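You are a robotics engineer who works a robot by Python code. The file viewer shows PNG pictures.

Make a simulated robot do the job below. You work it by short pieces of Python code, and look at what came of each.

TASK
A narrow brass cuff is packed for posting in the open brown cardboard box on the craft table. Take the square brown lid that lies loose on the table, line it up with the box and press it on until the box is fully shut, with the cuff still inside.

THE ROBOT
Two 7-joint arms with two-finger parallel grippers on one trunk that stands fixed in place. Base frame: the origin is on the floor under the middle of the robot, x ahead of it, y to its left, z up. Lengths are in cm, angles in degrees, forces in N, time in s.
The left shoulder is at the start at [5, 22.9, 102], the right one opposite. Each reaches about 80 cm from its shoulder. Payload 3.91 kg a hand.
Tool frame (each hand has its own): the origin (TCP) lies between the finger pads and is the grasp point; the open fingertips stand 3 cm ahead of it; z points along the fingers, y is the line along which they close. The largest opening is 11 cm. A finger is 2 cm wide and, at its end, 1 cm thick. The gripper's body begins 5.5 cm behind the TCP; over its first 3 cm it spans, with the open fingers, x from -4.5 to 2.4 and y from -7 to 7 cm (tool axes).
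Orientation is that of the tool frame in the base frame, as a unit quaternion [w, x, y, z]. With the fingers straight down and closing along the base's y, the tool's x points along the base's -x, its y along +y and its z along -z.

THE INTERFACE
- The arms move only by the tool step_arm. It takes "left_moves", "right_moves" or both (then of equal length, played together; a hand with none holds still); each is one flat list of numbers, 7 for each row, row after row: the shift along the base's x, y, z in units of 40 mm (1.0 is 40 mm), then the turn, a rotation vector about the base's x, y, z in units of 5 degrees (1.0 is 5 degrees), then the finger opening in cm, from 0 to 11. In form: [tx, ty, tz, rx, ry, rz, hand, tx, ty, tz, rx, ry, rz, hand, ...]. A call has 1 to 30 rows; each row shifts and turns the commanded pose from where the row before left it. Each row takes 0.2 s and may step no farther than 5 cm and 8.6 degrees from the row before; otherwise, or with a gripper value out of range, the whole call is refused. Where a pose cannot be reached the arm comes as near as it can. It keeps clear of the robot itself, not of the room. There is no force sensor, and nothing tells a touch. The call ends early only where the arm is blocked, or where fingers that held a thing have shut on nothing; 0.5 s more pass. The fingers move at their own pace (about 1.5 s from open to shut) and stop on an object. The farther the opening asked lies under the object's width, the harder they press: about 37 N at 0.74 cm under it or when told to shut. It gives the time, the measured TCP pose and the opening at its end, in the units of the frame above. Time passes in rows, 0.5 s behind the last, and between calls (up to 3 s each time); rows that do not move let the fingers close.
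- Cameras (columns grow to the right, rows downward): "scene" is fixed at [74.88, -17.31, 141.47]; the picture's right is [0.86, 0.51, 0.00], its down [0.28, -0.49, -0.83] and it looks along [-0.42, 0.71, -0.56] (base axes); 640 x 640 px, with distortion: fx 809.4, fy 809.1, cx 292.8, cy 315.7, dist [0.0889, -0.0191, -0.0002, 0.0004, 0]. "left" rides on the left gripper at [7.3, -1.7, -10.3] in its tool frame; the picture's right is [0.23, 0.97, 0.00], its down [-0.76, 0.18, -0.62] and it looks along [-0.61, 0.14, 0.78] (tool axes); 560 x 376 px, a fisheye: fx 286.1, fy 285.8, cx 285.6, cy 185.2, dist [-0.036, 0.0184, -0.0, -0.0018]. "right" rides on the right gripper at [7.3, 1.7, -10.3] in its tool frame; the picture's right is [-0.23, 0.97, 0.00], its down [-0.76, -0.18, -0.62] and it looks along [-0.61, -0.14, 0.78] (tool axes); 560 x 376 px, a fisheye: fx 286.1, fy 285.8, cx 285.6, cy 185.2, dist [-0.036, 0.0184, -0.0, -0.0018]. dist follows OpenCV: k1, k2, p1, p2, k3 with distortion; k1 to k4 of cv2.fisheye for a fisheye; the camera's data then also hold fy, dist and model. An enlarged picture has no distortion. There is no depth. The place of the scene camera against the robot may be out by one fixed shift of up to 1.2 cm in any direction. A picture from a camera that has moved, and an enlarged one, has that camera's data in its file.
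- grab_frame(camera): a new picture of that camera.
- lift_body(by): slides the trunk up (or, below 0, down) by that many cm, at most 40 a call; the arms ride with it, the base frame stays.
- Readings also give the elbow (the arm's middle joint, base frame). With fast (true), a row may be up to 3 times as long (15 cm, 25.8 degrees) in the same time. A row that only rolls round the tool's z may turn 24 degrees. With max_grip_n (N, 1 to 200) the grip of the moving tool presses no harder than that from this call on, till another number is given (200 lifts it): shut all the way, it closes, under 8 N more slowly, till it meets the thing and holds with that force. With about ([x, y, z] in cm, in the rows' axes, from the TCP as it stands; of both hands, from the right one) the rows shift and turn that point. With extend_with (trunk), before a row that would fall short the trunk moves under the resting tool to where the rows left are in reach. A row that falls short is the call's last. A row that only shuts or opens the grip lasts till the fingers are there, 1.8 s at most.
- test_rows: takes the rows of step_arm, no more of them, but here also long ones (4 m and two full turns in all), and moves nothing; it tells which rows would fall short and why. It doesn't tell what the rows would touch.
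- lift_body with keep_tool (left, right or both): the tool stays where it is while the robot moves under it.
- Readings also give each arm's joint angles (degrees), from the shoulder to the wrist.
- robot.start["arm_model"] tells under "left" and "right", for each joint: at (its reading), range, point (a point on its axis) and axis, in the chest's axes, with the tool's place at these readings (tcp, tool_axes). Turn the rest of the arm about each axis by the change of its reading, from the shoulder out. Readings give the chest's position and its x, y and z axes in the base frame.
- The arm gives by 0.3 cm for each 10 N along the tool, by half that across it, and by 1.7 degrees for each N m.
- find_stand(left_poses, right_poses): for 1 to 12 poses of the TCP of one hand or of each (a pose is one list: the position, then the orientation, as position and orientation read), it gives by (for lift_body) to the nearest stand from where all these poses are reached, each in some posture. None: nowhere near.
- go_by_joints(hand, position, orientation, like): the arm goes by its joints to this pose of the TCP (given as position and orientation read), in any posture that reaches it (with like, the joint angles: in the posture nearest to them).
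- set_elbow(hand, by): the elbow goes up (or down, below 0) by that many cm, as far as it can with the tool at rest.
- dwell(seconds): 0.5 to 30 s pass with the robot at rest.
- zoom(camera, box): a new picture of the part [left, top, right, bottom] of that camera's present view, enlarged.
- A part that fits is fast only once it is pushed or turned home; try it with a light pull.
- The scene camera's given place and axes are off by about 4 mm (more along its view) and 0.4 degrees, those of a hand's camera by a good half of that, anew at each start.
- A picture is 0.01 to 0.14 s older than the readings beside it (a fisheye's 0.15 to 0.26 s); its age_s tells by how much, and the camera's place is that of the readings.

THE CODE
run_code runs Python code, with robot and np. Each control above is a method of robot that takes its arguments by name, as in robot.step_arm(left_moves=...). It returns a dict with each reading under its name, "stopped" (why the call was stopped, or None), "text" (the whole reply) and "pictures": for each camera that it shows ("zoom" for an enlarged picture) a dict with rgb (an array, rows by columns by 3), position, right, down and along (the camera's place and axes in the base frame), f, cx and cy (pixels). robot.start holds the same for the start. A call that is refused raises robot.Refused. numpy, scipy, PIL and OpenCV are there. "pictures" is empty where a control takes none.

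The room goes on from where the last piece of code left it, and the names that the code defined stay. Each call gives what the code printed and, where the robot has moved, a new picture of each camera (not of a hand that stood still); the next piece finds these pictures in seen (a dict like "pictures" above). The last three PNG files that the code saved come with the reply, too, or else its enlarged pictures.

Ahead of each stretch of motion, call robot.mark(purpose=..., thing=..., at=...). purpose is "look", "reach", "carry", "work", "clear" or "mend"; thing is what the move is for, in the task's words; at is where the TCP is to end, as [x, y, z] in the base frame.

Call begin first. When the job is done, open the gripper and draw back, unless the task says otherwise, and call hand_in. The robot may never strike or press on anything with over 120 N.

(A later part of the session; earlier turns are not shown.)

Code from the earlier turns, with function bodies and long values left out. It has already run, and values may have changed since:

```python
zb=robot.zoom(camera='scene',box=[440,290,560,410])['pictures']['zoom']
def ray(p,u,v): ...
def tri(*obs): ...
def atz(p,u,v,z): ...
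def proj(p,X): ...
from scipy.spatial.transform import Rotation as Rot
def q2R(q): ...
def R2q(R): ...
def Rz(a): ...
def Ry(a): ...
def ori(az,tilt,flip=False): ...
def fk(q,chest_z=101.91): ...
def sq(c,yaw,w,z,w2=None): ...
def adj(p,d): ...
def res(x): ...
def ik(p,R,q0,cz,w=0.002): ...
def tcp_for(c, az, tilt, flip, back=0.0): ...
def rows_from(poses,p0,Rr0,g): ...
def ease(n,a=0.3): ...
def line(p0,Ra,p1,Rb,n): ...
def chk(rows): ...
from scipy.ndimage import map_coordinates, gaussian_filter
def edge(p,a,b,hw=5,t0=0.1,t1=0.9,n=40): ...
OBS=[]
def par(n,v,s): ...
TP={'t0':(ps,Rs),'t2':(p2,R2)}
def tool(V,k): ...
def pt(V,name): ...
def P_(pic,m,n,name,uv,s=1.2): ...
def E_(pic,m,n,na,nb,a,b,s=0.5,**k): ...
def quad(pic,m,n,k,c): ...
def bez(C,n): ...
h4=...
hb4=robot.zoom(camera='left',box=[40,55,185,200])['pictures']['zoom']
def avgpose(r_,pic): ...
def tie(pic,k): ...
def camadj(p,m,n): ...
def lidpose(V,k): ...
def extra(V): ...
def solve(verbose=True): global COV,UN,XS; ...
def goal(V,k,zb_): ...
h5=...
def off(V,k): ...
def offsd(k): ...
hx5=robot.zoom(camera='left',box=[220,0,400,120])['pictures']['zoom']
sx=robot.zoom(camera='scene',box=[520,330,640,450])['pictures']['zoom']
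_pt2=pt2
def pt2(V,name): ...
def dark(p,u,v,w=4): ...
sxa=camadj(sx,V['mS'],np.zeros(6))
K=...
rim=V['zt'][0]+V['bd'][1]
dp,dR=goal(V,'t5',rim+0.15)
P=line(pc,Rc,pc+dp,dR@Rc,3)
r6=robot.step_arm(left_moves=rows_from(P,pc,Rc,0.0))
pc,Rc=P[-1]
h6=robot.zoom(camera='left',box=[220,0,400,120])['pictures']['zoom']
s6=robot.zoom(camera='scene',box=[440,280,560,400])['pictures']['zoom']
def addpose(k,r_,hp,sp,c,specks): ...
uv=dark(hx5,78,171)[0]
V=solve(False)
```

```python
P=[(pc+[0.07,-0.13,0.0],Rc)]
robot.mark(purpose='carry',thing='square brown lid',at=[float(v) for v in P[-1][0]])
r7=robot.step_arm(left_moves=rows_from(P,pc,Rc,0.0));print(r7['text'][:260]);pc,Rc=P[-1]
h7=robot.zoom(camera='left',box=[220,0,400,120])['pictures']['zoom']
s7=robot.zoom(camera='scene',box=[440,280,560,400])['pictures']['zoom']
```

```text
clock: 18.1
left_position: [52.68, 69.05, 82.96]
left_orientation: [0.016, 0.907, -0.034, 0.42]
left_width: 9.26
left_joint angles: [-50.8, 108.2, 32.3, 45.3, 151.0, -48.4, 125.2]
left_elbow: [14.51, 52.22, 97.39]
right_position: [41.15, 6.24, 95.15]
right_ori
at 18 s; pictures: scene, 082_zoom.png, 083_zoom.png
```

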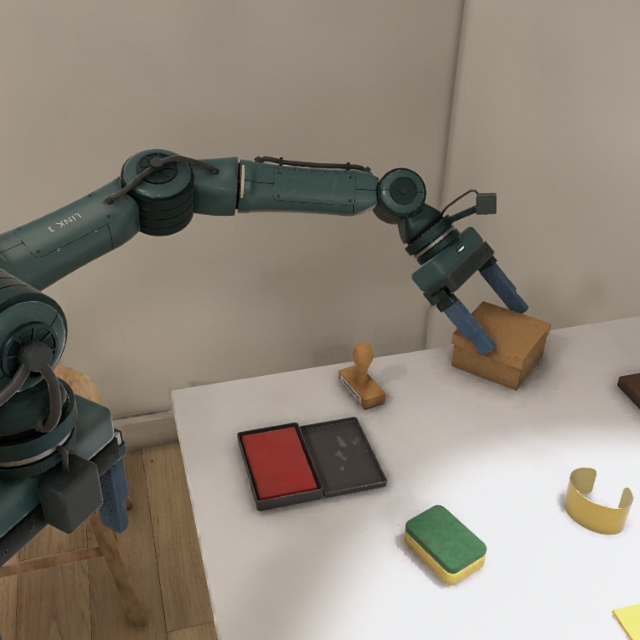

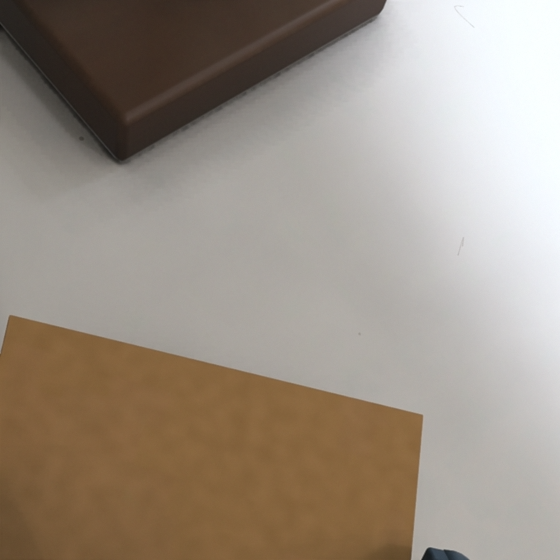

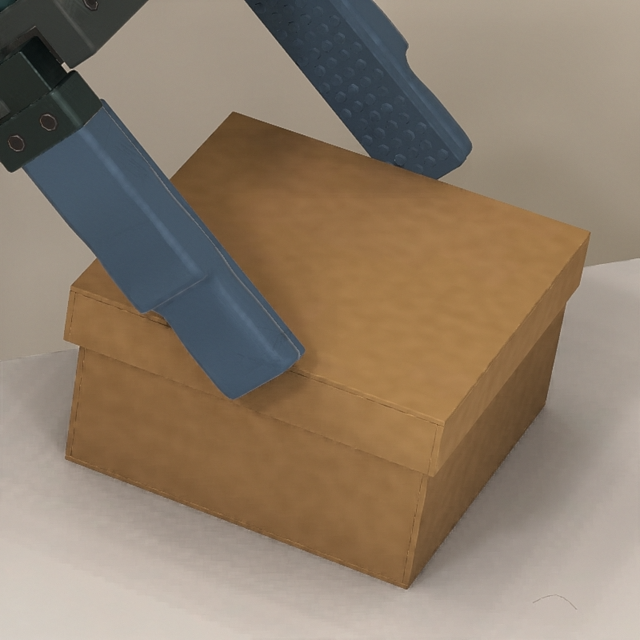

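```python
addpose('t7',r7,h7,s7,[(70,287),(443,425),(590,232),(232,111),(64,340),(434,477),(580,284)],{'k1':(360,334),'k2':(458,256),'k3':(463,237),'k6':(81,138)})
V=solve(False);print(TP['t7'][0],V['t7']);print('offset6',off(V,'t6'));print('offset',off(V,'t7'),offsd('t7'))
```

```text
rms 0.7117702574472372
  big nS ('HBt4', 2) [-1.09  3.24]
  big nS ('HTt5', 1) [ 0.15 -2.94]
[52.75 69.02 82.98] [-0.01  0.05 -0.01  0.05 -0.17  0.06]
offset6 [-0.09  0.15  0.1   0.21  0.09  0.05]
offset [-0.08 -0.03  0.01  0.02  0.25  0.15] [0.01 0.03 0.02 0.09 0.1  0.09]
at 18 s; pictures: none, as the robot has not moved
```

```python
P=[(pc+d,Rc) for d in ([0.08,0.01,-0.05],[0.08,0.01,-0.25],[0.08,0.01,-0.5],[0.08,0.01,-0.75],[0.08,0.01,-0.9])]
robot.mark(purpose='work',thing='square brown lid',at=[float(v) for v in pc+[0.08,0,-1.4]])
r8=robot.step_arm(left_moves=rows_from(P,pc,Rc,0.0));print(r8['text'][:260]);pc,Rc=P[-1]
h8=robot.zoom(camera='left',box=[220,0,400,120])['pictures']['zoom']
s8=robot.zoom(camera='scene',box=[440,280,560,400])['pictures']['zoom']
```

```text
clock: 19.5
left_position: [52.94, 69.06, 81.98]
left_orientation: [0.015, 0.907, -0.034, 0.419]
left_width: 9.26
left_joint angles: [-53.7, 108.5, 33.4, 44.3, 153.0, -47.9, 123.6]
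left_elbow: [14.76, 51.77, 97.33]
right_position: [41.16, 6.24, 95.14]
right_or
at 19 s; pictures: scene, left, 086_zoom.png, 087_zoom.png
```

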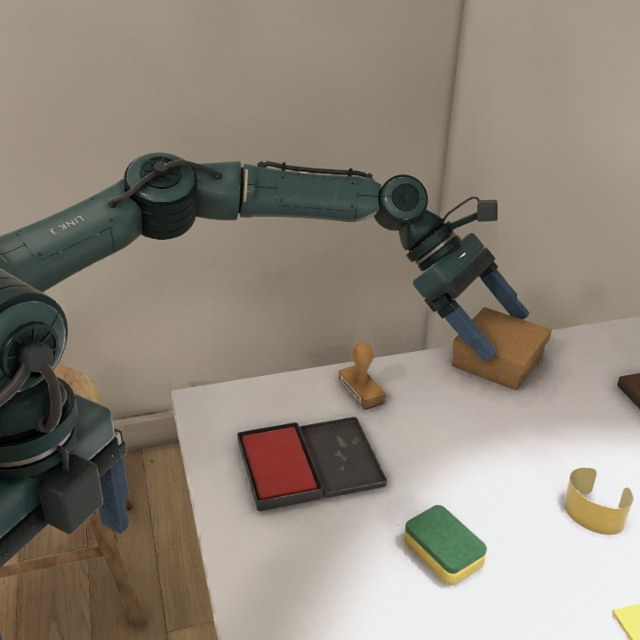

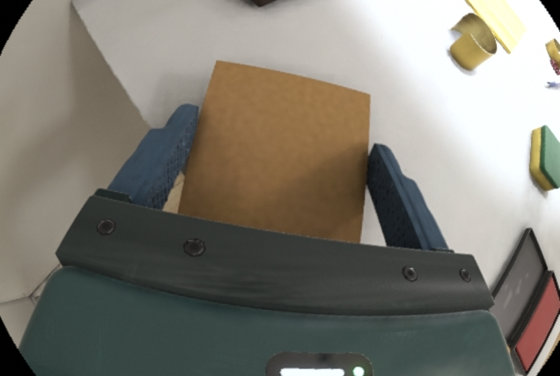

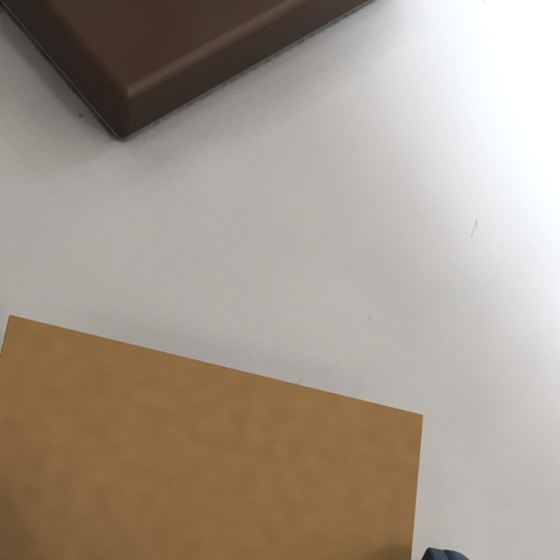

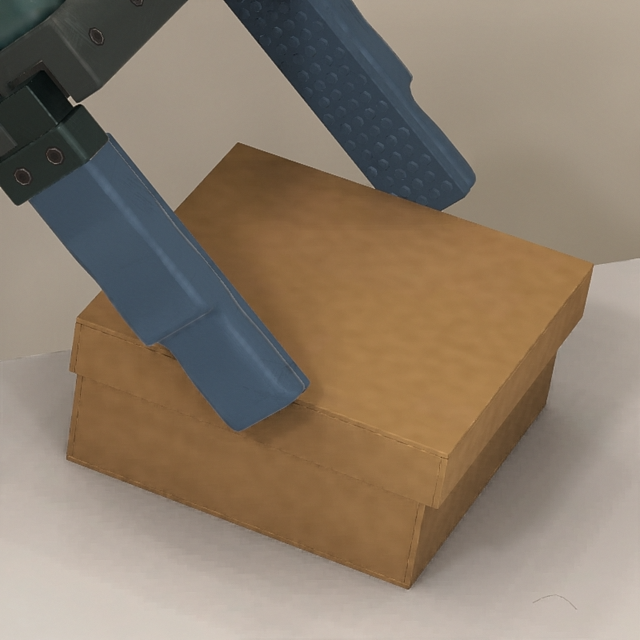

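```python
addpose('t8',r8,h8,s8,[(76,318),(448,457),(594,264),(238,143),(69,370),(438,509),(584,316)],{'k1':(370,318),'k2':(472,238),'k3':(477,219),'k6':(81,115)})
V=solve(False);print('offset',off(V,'t8'))
P=[(pc+[0,0,-d],Rc) for d in (0.2,0.4,0.6,0.8,0.95,0.95)]
print(robot.test_rows(left_moves=rows_from(P,pc,Rc,0.0))['text'])
robot.mark(purpose='work',thing='square brown lid',at=[float(v) for v in P[-1][0]])
r9=robot.step_arm(left_moves=rows_from(P,pc,Rc,0.0));print(r9['stopped'],r9['text'][:260]);pc,Rc=P[-1];print(pc)
h9=robot.zoom(camera='left',box=[220,0,400,120])['pictures']['zoom']
s9=robot.zoom(camera='scene',box=[440,280,560,400])['pictures']['zoom']
```

```text
rms 0.7242984884797258
  big nS ('HBt4', 2) [-1.11  3.15]
  big nS ('HTt5', 1) [ 0.11 -3.01]
offset [ 0.14 -0.   -0.85 -0.04  0.48  0.03]
every row is in reach
None clock: 20.7
left_position: [52.86, 69.11, 81.49]
left_orientation: [0.016, 0.905, -0.035, 0.423]
left_width: 9.26
left_joint angles: [-54.6, 108.1, 33.8, 44.8, 153.6, -46.9, 122.9]
left_elbow: [14.82, 51.93, 97.13]
right_position: [41.12, 6.21, 95.17]
right_or
[52.94 69.08 81.09]
at 21 s; pictures: scene, left, 091_zoom.png, 092_zoom.png
```

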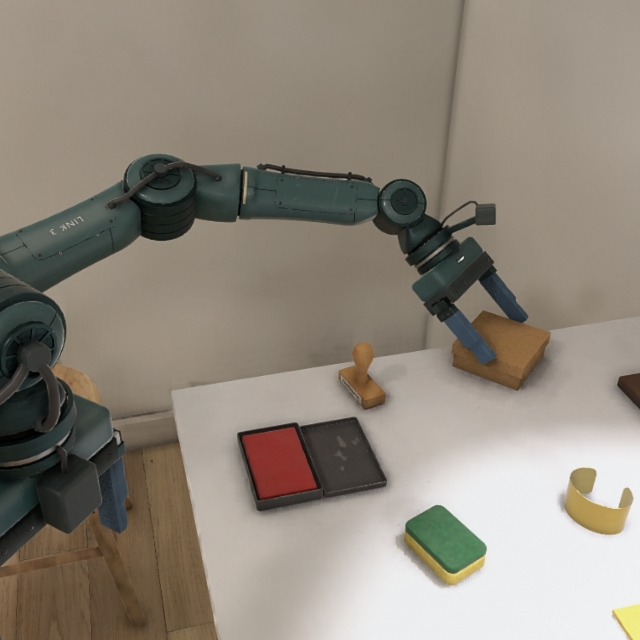

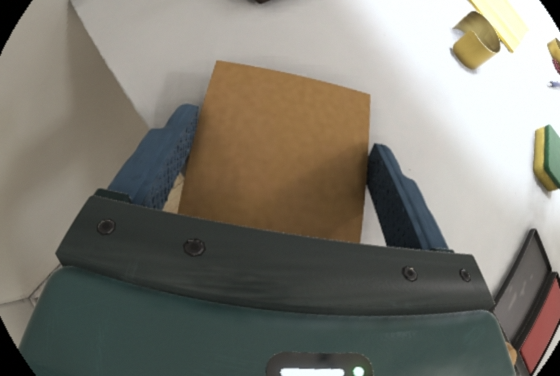

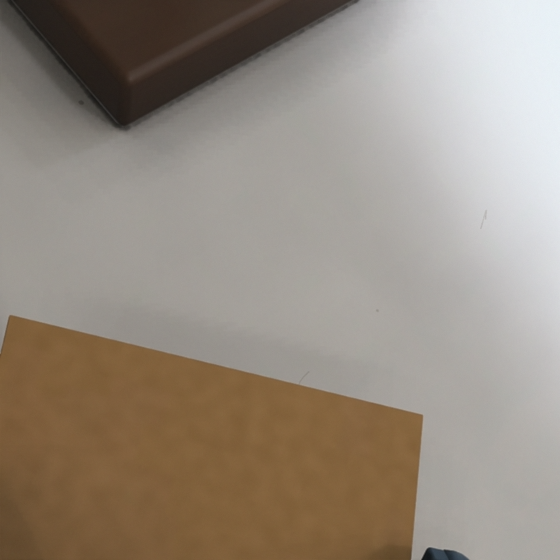

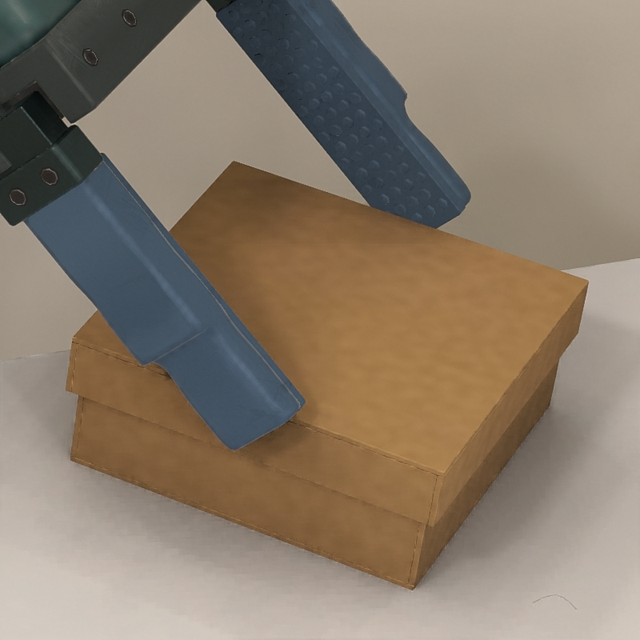

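```python
addpose('t9',r9,h9,s9,[(72,337),(443,475),(589,281),(234,161),(66,389),(433,527),(579,333)],{'k1':(377,310),'k2':(481,229),'k3':(486,210),'k6':(81,102)})
V=solve(False);print('offset',off(V,'t9'),TP['t9'][0],V['ld'],V['bd'])
# wall thickness from the first box picture
zba=camadj(zb,V['mS'],np.zeros(6));rim=V['zt'][0]+V['bd'][1]
print(atz(zba,81,287,rim)-atz(zba,90,285.5,rim))
```

```text
rms 0.7014861018769822
  big nS ('HBt4', 2) [-1.12  3.14]
  big nS ('HTt5', 1) [ 0.1  -3.01]
offset [ 0.12 -0.01 -1.39  0.02  0.    0.12] [52.89 69.13 81.48] [9.26 1.56] [8.76 3.59]
[-0.16 -0.17  0.  ]
at 21 s; pictures: none, as the robot has not moved
```

```python
P=[(pc+[0,0,d],Rc) for d in (0.25,0.5,0.7,0.85)]
robot.mark(purpose='work',thing='square brown lid',at=[float(v) for v in P[-1][0]])
r10=robot.step_arm(left_moves=rows_from(P,pc,Rc,0.0));print(r10['stopped'],r10['text'][:260]);pc,Rc=P[-1];print(pc)
s10=robot.zoom(camera='scene',box=[440,280,560,400])['pictures']['zoom']
```

```text
None clock: 21.8
left_position: [52.97, 69.06, 81.96]
left_orientation: [0.017, 0.907, -0.035, 0.42]
left_width: 9.26
left_joint angles: [-53.6, 108.4, 33.3, 44.7, 152.8, -47.6, 123.8]
left_elbow: [14.75, 51.89, 97.31]
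right_position: [41.16, 6.24, 95.16]
right_ori
[52.94 69.08 81.94]
at 22 s; pictures: scene, left, 095_zoom.png
```

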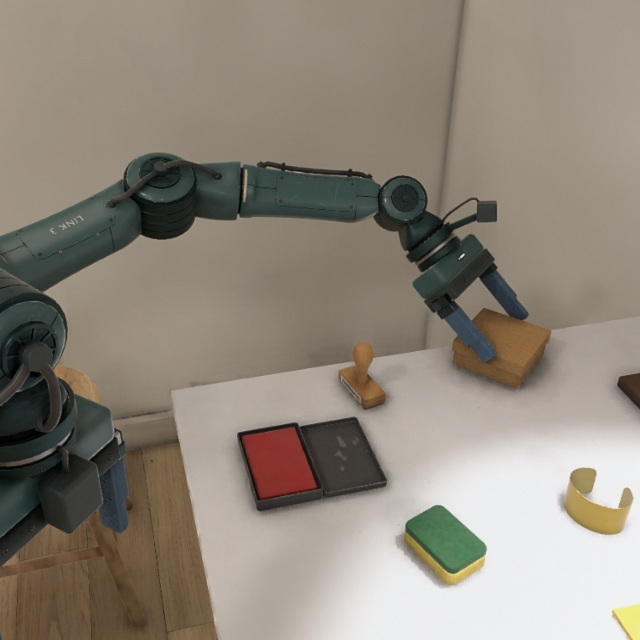

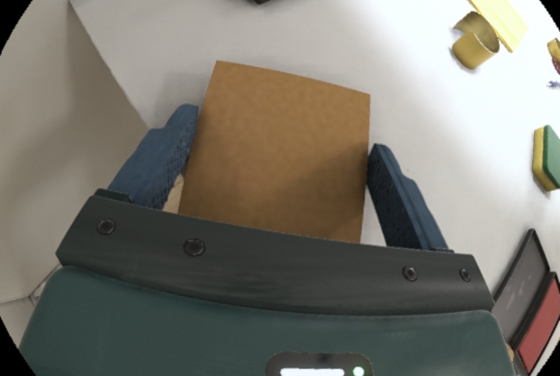

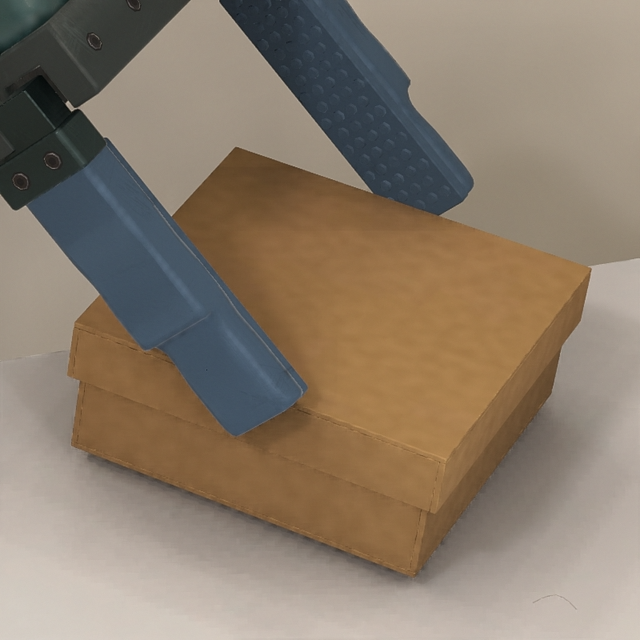

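```python
P=[(pc+[0,0,-d],Rc) for d in (0.2,0.4,0.52)]
robot.mark(purpose='work',thing='square brown lid',at=[float(v) for v in P[-1][0]])
r11=robot.step_arm(left_moves=rows_from(P,pc,Rc,0.0));print(r11['stopped'],r11['left_position']);pc,Rc=P[-1]
pe=np.array([44.0,66.0,93.0])
pts,e=bez([pc,pc+[-2.5,0.2,5],pe+[2.5,1.5,-2.5],pe],10)
rows=[0,0,0,0,0,0,11.0]+rows_from([(p,Rc) for p in pts],pc,Rc,11.0);chk(rows)
t=robot.test_rows(left_moves=rows)['text'];print(t)
if t.startswith('every'):
    robot.mark(purpose='clear',thing='square brown lid',at=[float(v) for v in pe])
    r12=robot.step_arm(left_moves=rows);print(r12['stopped'],r12['text'][:260]);pc=pe
    s12=robot.zoom(camera='scene',box=[440,280,560,400])['pictures']['zoom']
```

```text
None [52.89, 68.98, 81.57]
rows 11 max step 2.1603901209354843 0.0
every row is in reach
None clock: 26.1
left_position: [43.81, 65.93, 92.93]
left_orientation: [0.015, 0.906, -0.035, 0.422]
left_width: 10.99
left_joint angles: [3.2, 84.7, 32.4, 70.6, 94.4, -76.4, 153.3]
left_elbow: [6.77, 53.8, 90.32]
right_position: [41.15, 6.24, 95.15]
right_orienta
at 26 s; pictures: scene, left, 100_zoom.png
```

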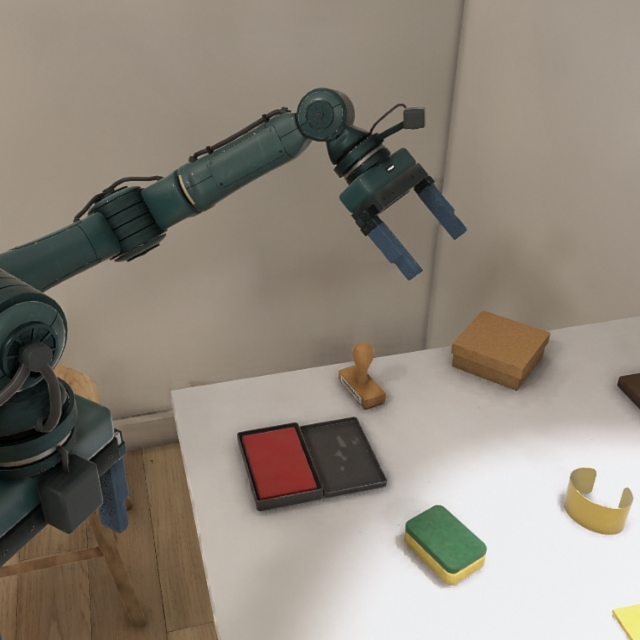

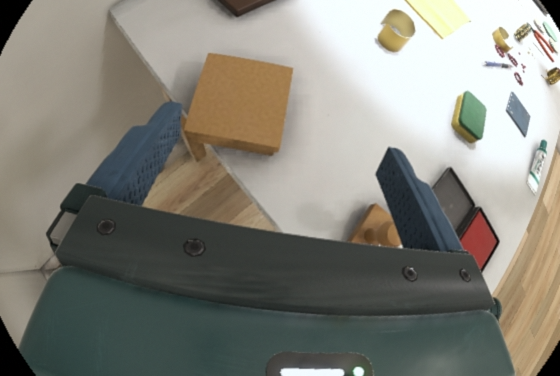

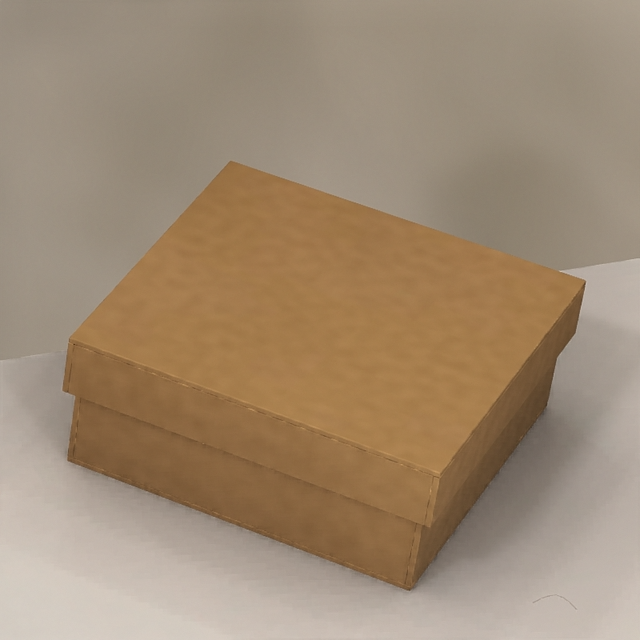

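Request:
hand_in()

```text
Handed in.
```

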